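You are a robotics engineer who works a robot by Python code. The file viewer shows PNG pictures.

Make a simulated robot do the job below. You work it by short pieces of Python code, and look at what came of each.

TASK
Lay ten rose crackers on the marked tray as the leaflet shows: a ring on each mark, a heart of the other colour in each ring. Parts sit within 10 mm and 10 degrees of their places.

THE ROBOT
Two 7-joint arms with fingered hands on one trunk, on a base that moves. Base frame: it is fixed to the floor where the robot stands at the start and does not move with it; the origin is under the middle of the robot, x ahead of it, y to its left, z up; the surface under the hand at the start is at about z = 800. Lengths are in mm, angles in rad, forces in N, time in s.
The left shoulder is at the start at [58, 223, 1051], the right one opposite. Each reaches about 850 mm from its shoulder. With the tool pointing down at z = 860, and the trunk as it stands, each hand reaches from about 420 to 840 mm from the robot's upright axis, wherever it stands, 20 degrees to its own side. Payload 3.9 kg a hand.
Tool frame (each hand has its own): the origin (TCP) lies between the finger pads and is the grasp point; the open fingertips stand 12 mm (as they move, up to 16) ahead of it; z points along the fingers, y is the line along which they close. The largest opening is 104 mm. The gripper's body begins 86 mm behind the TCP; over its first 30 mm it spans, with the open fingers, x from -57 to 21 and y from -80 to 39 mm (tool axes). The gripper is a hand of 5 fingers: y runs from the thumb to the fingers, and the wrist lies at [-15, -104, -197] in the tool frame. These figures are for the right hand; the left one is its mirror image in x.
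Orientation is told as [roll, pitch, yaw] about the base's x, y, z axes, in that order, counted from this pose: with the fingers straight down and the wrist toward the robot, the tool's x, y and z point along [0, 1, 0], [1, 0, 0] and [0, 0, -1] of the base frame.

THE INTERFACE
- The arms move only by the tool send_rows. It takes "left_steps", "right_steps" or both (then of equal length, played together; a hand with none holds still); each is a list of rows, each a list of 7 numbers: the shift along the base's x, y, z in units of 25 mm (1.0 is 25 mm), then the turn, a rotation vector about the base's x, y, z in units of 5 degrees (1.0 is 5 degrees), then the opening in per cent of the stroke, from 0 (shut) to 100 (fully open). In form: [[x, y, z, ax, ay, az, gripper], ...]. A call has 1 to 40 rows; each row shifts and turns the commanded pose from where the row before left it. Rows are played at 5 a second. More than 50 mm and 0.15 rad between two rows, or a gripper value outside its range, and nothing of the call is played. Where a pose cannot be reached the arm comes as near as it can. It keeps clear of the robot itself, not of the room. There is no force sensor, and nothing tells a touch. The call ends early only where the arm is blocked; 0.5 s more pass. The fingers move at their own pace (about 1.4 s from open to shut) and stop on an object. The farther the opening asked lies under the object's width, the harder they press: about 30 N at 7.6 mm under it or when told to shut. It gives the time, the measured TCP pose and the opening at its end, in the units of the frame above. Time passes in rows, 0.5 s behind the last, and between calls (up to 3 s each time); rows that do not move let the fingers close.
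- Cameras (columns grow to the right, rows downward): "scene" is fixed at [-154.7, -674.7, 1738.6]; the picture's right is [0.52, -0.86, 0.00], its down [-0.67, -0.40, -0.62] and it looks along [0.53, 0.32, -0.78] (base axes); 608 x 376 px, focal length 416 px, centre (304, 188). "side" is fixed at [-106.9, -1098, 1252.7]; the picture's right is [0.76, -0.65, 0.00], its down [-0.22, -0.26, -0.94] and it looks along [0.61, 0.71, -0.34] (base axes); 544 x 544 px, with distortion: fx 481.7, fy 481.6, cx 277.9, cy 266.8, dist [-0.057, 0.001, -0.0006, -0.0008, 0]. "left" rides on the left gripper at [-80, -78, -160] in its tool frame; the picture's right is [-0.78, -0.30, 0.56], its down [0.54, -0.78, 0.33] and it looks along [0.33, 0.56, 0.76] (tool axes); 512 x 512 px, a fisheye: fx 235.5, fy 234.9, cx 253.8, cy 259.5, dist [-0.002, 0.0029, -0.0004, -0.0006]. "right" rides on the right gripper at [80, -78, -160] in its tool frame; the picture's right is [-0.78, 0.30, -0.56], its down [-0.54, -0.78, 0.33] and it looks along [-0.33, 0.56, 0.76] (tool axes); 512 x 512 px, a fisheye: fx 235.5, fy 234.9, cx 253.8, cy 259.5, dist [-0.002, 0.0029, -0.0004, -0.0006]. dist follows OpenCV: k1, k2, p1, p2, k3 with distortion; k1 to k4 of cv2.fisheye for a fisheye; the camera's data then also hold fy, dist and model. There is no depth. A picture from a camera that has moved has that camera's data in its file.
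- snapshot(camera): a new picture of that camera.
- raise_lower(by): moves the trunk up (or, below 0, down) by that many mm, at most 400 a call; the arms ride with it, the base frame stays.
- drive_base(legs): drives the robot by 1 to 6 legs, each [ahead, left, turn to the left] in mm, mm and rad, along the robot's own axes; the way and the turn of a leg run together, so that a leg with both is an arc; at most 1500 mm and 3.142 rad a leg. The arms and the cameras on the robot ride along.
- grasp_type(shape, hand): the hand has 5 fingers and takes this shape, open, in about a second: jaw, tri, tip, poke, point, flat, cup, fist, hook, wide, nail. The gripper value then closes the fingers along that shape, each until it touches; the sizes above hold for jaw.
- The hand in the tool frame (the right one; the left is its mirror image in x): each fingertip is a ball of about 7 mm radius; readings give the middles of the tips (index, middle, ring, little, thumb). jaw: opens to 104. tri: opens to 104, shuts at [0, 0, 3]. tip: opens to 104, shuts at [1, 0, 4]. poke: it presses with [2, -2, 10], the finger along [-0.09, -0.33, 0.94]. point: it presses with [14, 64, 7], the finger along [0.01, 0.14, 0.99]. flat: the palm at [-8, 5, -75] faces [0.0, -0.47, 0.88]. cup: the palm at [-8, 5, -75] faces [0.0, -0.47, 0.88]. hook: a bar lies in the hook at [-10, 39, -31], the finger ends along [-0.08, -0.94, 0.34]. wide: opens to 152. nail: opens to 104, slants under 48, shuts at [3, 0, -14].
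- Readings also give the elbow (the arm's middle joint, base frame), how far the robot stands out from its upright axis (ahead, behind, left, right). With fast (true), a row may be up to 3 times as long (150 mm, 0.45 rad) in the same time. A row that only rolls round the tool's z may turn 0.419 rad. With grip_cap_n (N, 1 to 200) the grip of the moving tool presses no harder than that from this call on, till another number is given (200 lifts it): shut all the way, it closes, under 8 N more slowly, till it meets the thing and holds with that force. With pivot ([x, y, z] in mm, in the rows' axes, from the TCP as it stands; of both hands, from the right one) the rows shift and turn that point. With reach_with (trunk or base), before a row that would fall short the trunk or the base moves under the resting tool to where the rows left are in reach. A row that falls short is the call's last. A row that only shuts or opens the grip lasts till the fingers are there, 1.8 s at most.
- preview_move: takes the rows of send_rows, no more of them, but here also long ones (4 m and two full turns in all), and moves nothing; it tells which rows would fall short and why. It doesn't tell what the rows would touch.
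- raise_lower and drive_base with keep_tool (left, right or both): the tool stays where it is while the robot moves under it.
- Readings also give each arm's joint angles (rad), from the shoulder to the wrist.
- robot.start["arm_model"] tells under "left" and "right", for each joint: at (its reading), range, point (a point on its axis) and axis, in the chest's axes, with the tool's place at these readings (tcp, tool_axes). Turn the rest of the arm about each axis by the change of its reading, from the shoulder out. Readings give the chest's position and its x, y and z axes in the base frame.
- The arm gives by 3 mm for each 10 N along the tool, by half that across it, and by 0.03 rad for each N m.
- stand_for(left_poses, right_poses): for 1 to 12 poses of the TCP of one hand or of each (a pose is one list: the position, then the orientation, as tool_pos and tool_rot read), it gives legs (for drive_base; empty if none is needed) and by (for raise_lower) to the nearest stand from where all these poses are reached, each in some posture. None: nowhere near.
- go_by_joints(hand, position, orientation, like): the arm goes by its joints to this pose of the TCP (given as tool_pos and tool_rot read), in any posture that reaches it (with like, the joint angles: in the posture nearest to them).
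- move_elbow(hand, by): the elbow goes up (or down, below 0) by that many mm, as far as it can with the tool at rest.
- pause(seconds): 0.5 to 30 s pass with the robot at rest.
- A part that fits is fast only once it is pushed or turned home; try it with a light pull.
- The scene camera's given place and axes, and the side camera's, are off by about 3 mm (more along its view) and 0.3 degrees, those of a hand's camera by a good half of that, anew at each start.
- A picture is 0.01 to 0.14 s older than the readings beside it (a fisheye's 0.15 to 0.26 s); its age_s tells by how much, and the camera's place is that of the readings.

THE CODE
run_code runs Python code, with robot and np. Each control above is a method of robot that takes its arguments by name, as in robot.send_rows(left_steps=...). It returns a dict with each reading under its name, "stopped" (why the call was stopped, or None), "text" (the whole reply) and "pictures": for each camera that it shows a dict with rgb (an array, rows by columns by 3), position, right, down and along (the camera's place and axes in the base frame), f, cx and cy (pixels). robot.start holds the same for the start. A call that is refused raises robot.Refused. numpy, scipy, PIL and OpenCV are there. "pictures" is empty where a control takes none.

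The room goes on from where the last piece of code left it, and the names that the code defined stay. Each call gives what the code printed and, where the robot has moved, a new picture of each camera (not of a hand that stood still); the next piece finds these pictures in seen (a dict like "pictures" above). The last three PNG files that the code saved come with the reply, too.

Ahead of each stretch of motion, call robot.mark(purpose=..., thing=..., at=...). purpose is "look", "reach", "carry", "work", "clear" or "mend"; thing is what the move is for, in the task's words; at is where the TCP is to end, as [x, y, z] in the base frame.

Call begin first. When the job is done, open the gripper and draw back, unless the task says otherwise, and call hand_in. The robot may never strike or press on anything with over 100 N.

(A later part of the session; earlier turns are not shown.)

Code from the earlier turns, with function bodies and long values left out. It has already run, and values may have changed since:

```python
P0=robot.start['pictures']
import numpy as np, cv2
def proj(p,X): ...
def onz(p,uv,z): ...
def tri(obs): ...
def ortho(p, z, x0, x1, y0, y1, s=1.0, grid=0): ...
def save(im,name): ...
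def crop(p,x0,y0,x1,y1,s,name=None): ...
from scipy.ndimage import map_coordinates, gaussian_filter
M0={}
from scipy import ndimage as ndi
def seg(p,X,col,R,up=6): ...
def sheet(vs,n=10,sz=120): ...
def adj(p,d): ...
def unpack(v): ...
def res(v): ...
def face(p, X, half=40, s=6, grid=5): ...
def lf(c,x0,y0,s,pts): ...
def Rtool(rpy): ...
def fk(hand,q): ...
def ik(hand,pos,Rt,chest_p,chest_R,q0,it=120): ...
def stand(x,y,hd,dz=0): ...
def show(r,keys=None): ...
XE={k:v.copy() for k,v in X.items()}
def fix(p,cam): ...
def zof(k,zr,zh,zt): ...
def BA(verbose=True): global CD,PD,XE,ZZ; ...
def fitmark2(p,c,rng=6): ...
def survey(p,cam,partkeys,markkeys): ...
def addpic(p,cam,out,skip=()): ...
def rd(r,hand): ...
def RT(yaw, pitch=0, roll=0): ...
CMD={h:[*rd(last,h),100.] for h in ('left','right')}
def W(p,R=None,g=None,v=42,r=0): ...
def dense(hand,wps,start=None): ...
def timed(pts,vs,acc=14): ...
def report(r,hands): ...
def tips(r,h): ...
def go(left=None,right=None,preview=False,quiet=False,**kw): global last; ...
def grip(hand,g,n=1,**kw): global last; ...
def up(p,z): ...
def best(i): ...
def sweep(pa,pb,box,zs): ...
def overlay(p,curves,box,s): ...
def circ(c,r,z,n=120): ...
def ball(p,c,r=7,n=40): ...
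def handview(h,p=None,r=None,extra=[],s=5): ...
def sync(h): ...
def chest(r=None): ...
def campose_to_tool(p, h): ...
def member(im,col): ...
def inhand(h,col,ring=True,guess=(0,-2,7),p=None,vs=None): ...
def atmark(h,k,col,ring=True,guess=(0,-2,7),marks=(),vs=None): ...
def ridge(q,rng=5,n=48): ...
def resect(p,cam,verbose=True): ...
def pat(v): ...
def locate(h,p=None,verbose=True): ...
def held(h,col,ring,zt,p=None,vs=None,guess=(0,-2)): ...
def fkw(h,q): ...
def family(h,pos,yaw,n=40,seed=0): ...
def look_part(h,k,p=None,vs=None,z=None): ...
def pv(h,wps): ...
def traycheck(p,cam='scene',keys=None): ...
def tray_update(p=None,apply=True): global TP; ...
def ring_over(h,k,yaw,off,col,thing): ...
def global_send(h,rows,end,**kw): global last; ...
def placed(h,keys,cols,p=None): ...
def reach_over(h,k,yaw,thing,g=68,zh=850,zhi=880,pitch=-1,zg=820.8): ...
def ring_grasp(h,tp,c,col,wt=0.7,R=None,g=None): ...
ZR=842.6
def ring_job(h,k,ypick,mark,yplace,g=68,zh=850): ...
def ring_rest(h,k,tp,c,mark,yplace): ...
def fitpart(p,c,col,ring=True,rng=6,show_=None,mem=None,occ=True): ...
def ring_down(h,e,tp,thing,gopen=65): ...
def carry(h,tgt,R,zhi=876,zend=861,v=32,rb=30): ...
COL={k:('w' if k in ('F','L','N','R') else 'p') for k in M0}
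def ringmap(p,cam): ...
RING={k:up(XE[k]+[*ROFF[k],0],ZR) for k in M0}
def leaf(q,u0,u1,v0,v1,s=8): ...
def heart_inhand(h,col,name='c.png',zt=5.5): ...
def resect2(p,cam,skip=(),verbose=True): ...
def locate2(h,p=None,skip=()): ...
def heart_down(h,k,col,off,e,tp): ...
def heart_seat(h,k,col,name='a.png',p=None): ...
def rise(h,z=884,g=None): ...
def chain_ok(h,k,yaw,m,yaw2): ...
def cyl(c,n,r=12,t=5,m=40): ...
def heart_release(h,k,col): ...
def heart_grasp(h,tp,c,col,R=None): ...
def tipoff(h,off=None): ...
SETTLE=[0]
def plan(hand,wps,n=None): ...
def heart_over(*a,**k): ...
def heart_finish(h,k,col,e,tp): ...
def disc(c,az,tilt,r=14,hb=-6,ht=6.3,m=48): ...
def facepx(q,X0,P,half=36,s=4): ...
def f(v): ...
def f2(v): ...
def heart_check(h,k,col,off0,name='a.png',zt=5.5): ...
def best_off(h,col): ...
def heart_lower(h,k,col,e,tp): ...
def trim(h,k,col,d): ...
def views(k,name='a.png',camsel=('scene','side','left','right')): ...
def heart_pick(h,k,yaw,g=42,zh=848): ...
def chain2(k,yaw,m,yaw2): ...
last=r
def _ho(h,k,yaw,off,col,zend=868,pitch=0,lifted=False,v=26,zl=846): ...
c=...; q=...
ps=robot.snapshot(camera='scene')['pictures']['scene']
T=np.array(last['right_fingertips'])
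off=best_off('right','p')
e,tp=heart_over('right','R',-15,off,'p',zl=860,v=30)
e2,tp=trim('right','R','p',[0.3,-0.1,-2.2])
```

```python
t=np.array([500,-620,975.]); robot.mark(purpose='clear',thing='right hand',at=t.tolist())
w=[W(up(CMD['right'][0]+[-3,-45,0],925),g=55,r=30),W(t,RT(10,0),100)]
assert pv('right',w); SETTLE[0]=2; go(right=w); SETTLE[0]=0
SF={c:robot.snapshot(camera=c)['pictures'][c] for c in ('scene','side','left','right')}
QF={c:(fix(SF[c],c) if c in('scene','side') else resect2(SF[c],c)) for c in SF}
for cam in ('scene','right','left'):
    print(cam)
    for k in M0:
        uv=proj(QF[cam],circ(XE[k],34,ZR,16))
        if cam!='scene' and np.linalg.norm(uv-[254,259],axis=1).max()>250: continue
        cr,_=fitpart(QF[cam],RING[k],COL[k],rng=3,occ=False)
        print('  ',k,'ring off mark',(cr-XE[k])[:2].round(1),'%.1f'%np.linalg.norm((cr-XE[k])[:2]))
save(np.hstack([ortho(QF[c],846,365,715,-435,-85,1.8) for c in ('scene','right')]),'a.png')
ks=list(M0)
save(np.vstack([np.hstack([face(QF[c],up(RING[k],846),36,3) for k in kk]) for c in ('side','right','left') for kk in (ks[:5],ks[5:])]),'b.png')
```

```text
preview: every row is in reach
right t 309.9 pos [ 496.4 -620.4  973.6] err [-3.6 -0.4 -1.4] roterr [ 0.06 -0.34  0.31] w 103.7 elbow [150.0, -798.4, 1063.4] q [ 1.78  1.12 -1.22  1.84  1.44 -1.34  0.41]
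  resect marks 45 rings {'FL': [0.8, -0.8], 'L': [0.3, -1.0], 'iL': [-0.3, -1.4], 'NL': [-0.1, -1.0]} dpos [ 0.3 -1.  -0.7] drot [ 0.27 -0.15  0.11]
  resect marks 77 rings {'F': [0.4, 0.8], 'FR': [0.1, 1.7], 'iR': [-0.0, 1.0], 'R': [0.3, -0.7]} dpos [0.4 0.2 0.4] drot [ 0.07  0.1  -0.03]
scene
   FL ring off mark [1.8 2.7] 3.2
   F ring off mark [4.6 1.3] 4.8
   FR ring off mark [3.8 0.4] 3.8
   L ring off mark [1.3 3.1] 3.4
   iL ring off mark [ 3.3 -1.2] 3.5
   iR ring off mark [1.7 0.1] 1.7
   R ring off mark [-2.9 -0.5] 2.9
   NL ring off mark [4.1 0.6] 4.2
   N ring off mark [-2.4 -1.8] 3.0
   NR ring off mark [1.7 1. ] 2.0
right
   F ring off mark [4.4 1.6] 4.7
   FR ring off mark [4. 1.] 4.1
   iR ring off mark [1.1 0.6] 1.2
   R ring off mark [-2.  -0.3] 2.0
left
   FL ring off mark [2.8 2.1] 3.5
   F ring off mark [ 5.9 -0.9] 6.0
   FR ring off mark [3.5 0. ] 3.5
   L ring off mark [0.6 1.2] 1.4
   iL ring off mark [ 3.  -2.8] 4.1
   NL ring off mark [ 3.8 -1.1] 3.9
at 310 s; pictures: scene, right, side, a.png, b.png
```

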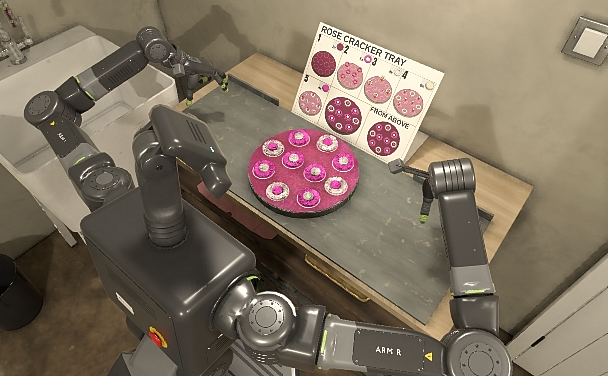

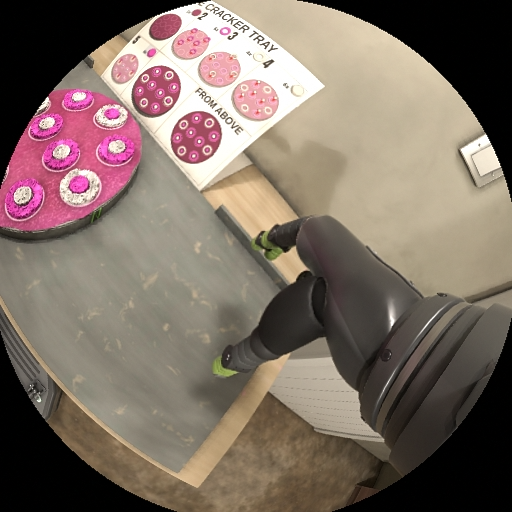

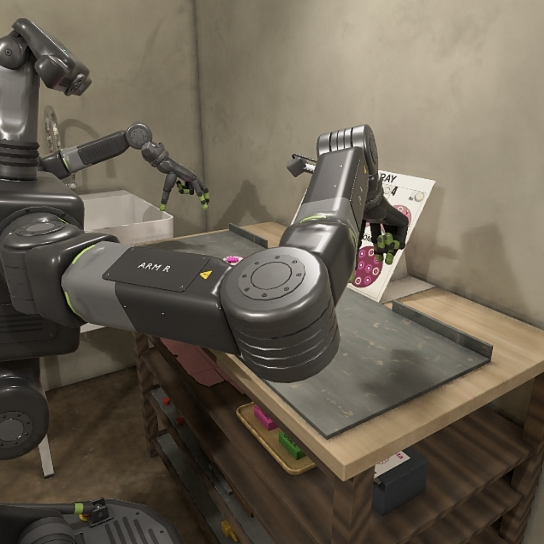

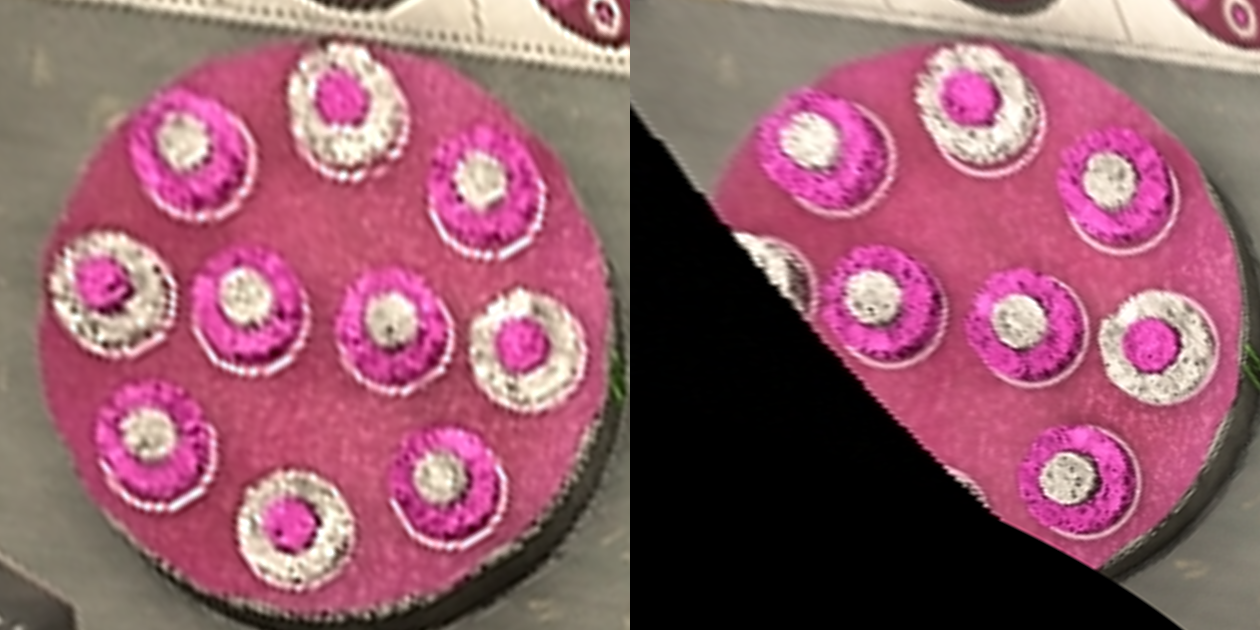

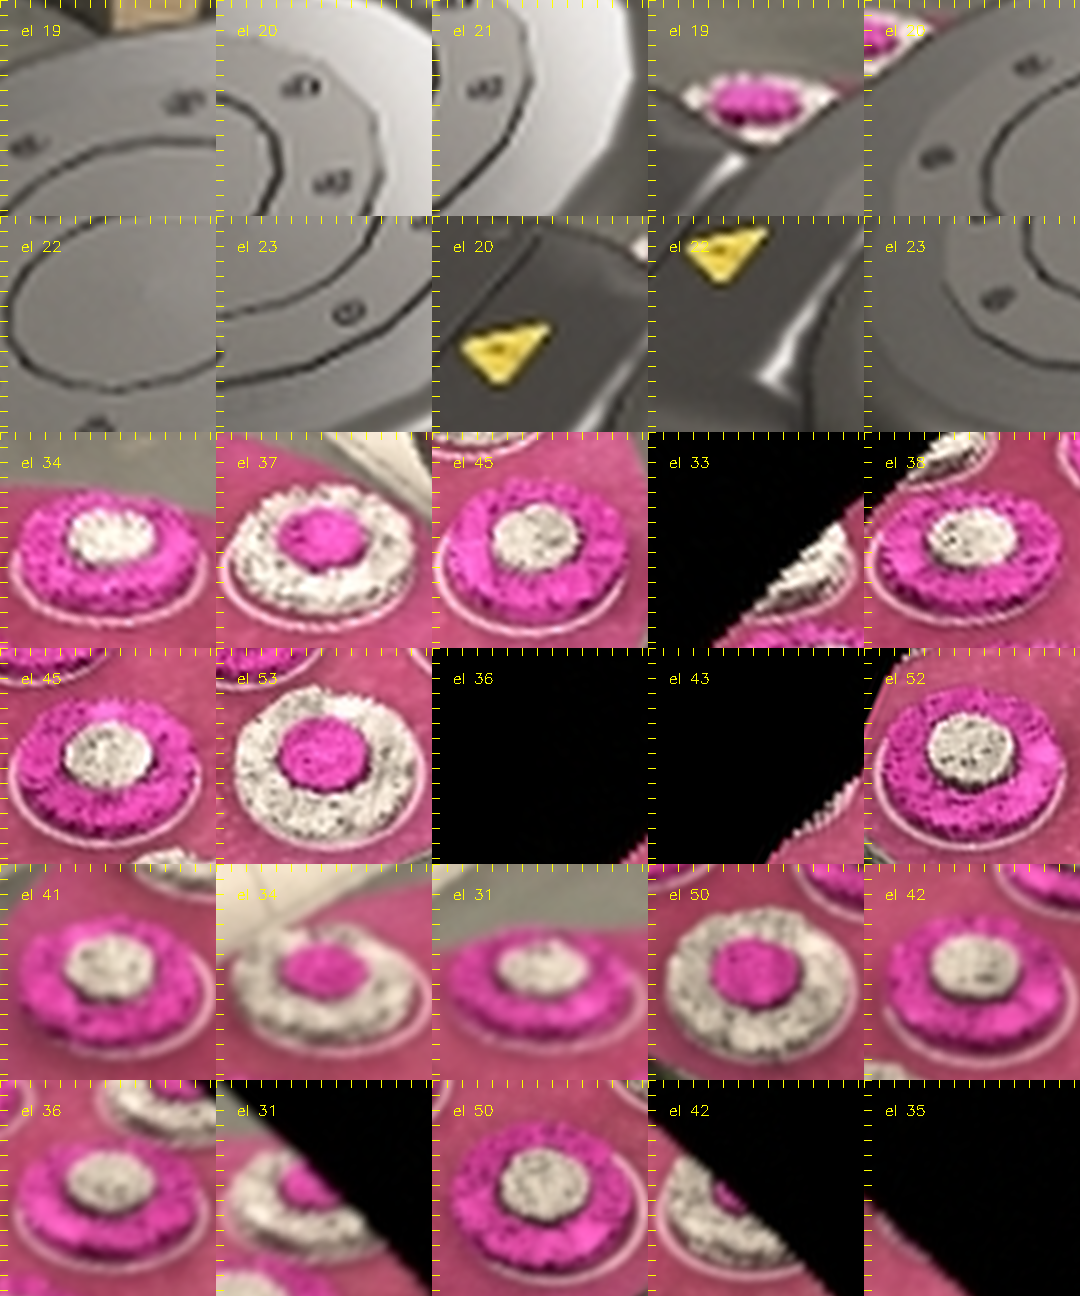

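```python
def topc(q,k):
    c=up(RING[k],849.5); H=22; s=4; im=ortho(q,c[2],c[0]-H,c[0]+H,c[1]-H,c[1]+H,s).astype(float)
    if (im.max(-1)<8).mean()>0.01: return None
    red=gaussian_filter((im[...,0]-im[...,1])/(im[...,0]+8),2)
    m=(red<0.33) if COL[k]=='p' else (red>0.36)
    lab,n=ndi.label(m); i=lab[H*s,H*s]
    if i==0: return None
    m=ndi.binary_fill_holes(lab==i); ar=m.sum()/s/s
    if not 450<ar<1000: return None
    r_,c_=np.argwhere(m).mean(0); return proj(q,[c[0]+H-r_/s,c[1]+H-c_/s,c[2]])
QX=dict(QF); QX['right2']=resect2(seen['right'] if False else SF['right'],'right',verbose=False)
for k in M0:
    ob=[(QF[c],topc(QF[c],k)) for c in ('scene','right','left')]; ob=[o for o in ob if o[1] is not None]
    if len(ob)>1:
        Xk,rs_=tri(ob); print(k,len(ob),'heart off mark',(Xk-XE[k])[:2].round(1),'top z %.1f'%Xk[2])
    elif ob: print(k,'1 view',(onz(*ob[0],848.5)-XE[k])[:2].round(1))
save(np.hstack([crop(P0['scene'],240,10,460,230,3),crop(SF['scene'],240,10,460,230,3)]),'a.png')
save(np.hstack([face(QF['scene'],up(RING[k],846),36,4) for k in ('N','R','L','NL')]),'b.png')
```

```text
FL 3 heart off mark [1.9 1.9] top z 847.9
F 3 heart off mark [3.8 1.2] top z 846.7
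FR 3 heart off mark [2.1 0.1] top z 848.1
L 2 heart off mark [0.5 2.8] top z 846.5
iL 3 heart off mark [ 2.7 -2.5] top z 848.0
iR 3 heart off mark [ 0.6 -1.8] top z 848.1
R 2 heart off mark [-2.1  1. ] top z 845.9
NL 2 heart off mark [ 2.8 -0.6] top z 847.8
N 1 view [-3.2 -2.7]
NR 2 heart off mark [0.7 1.5] top z 847.5
at 310 s; pictures: a.png, b.png
```

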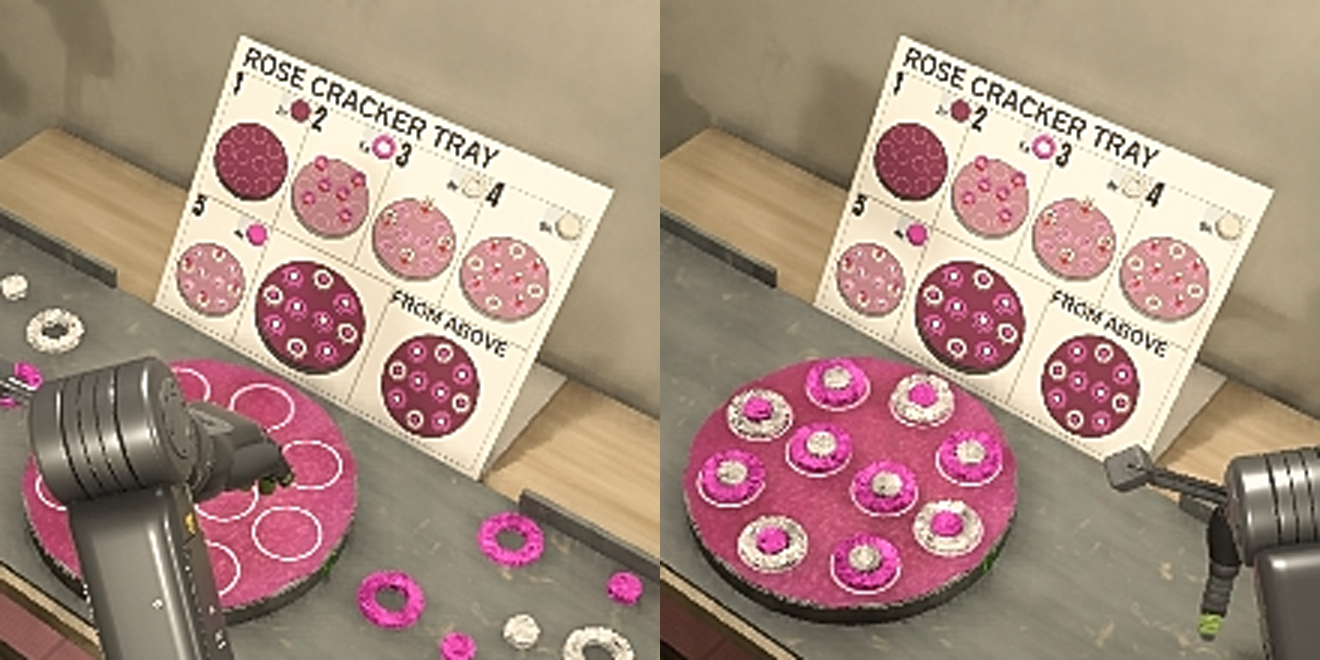

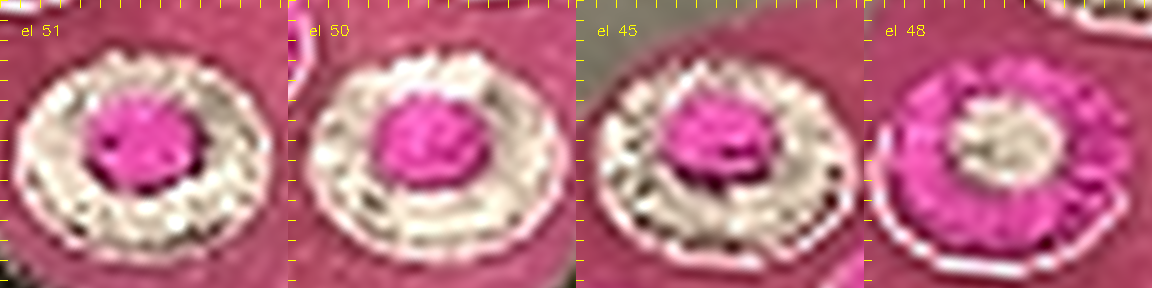

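Request:
hand_in()

```text
Handed in.
```

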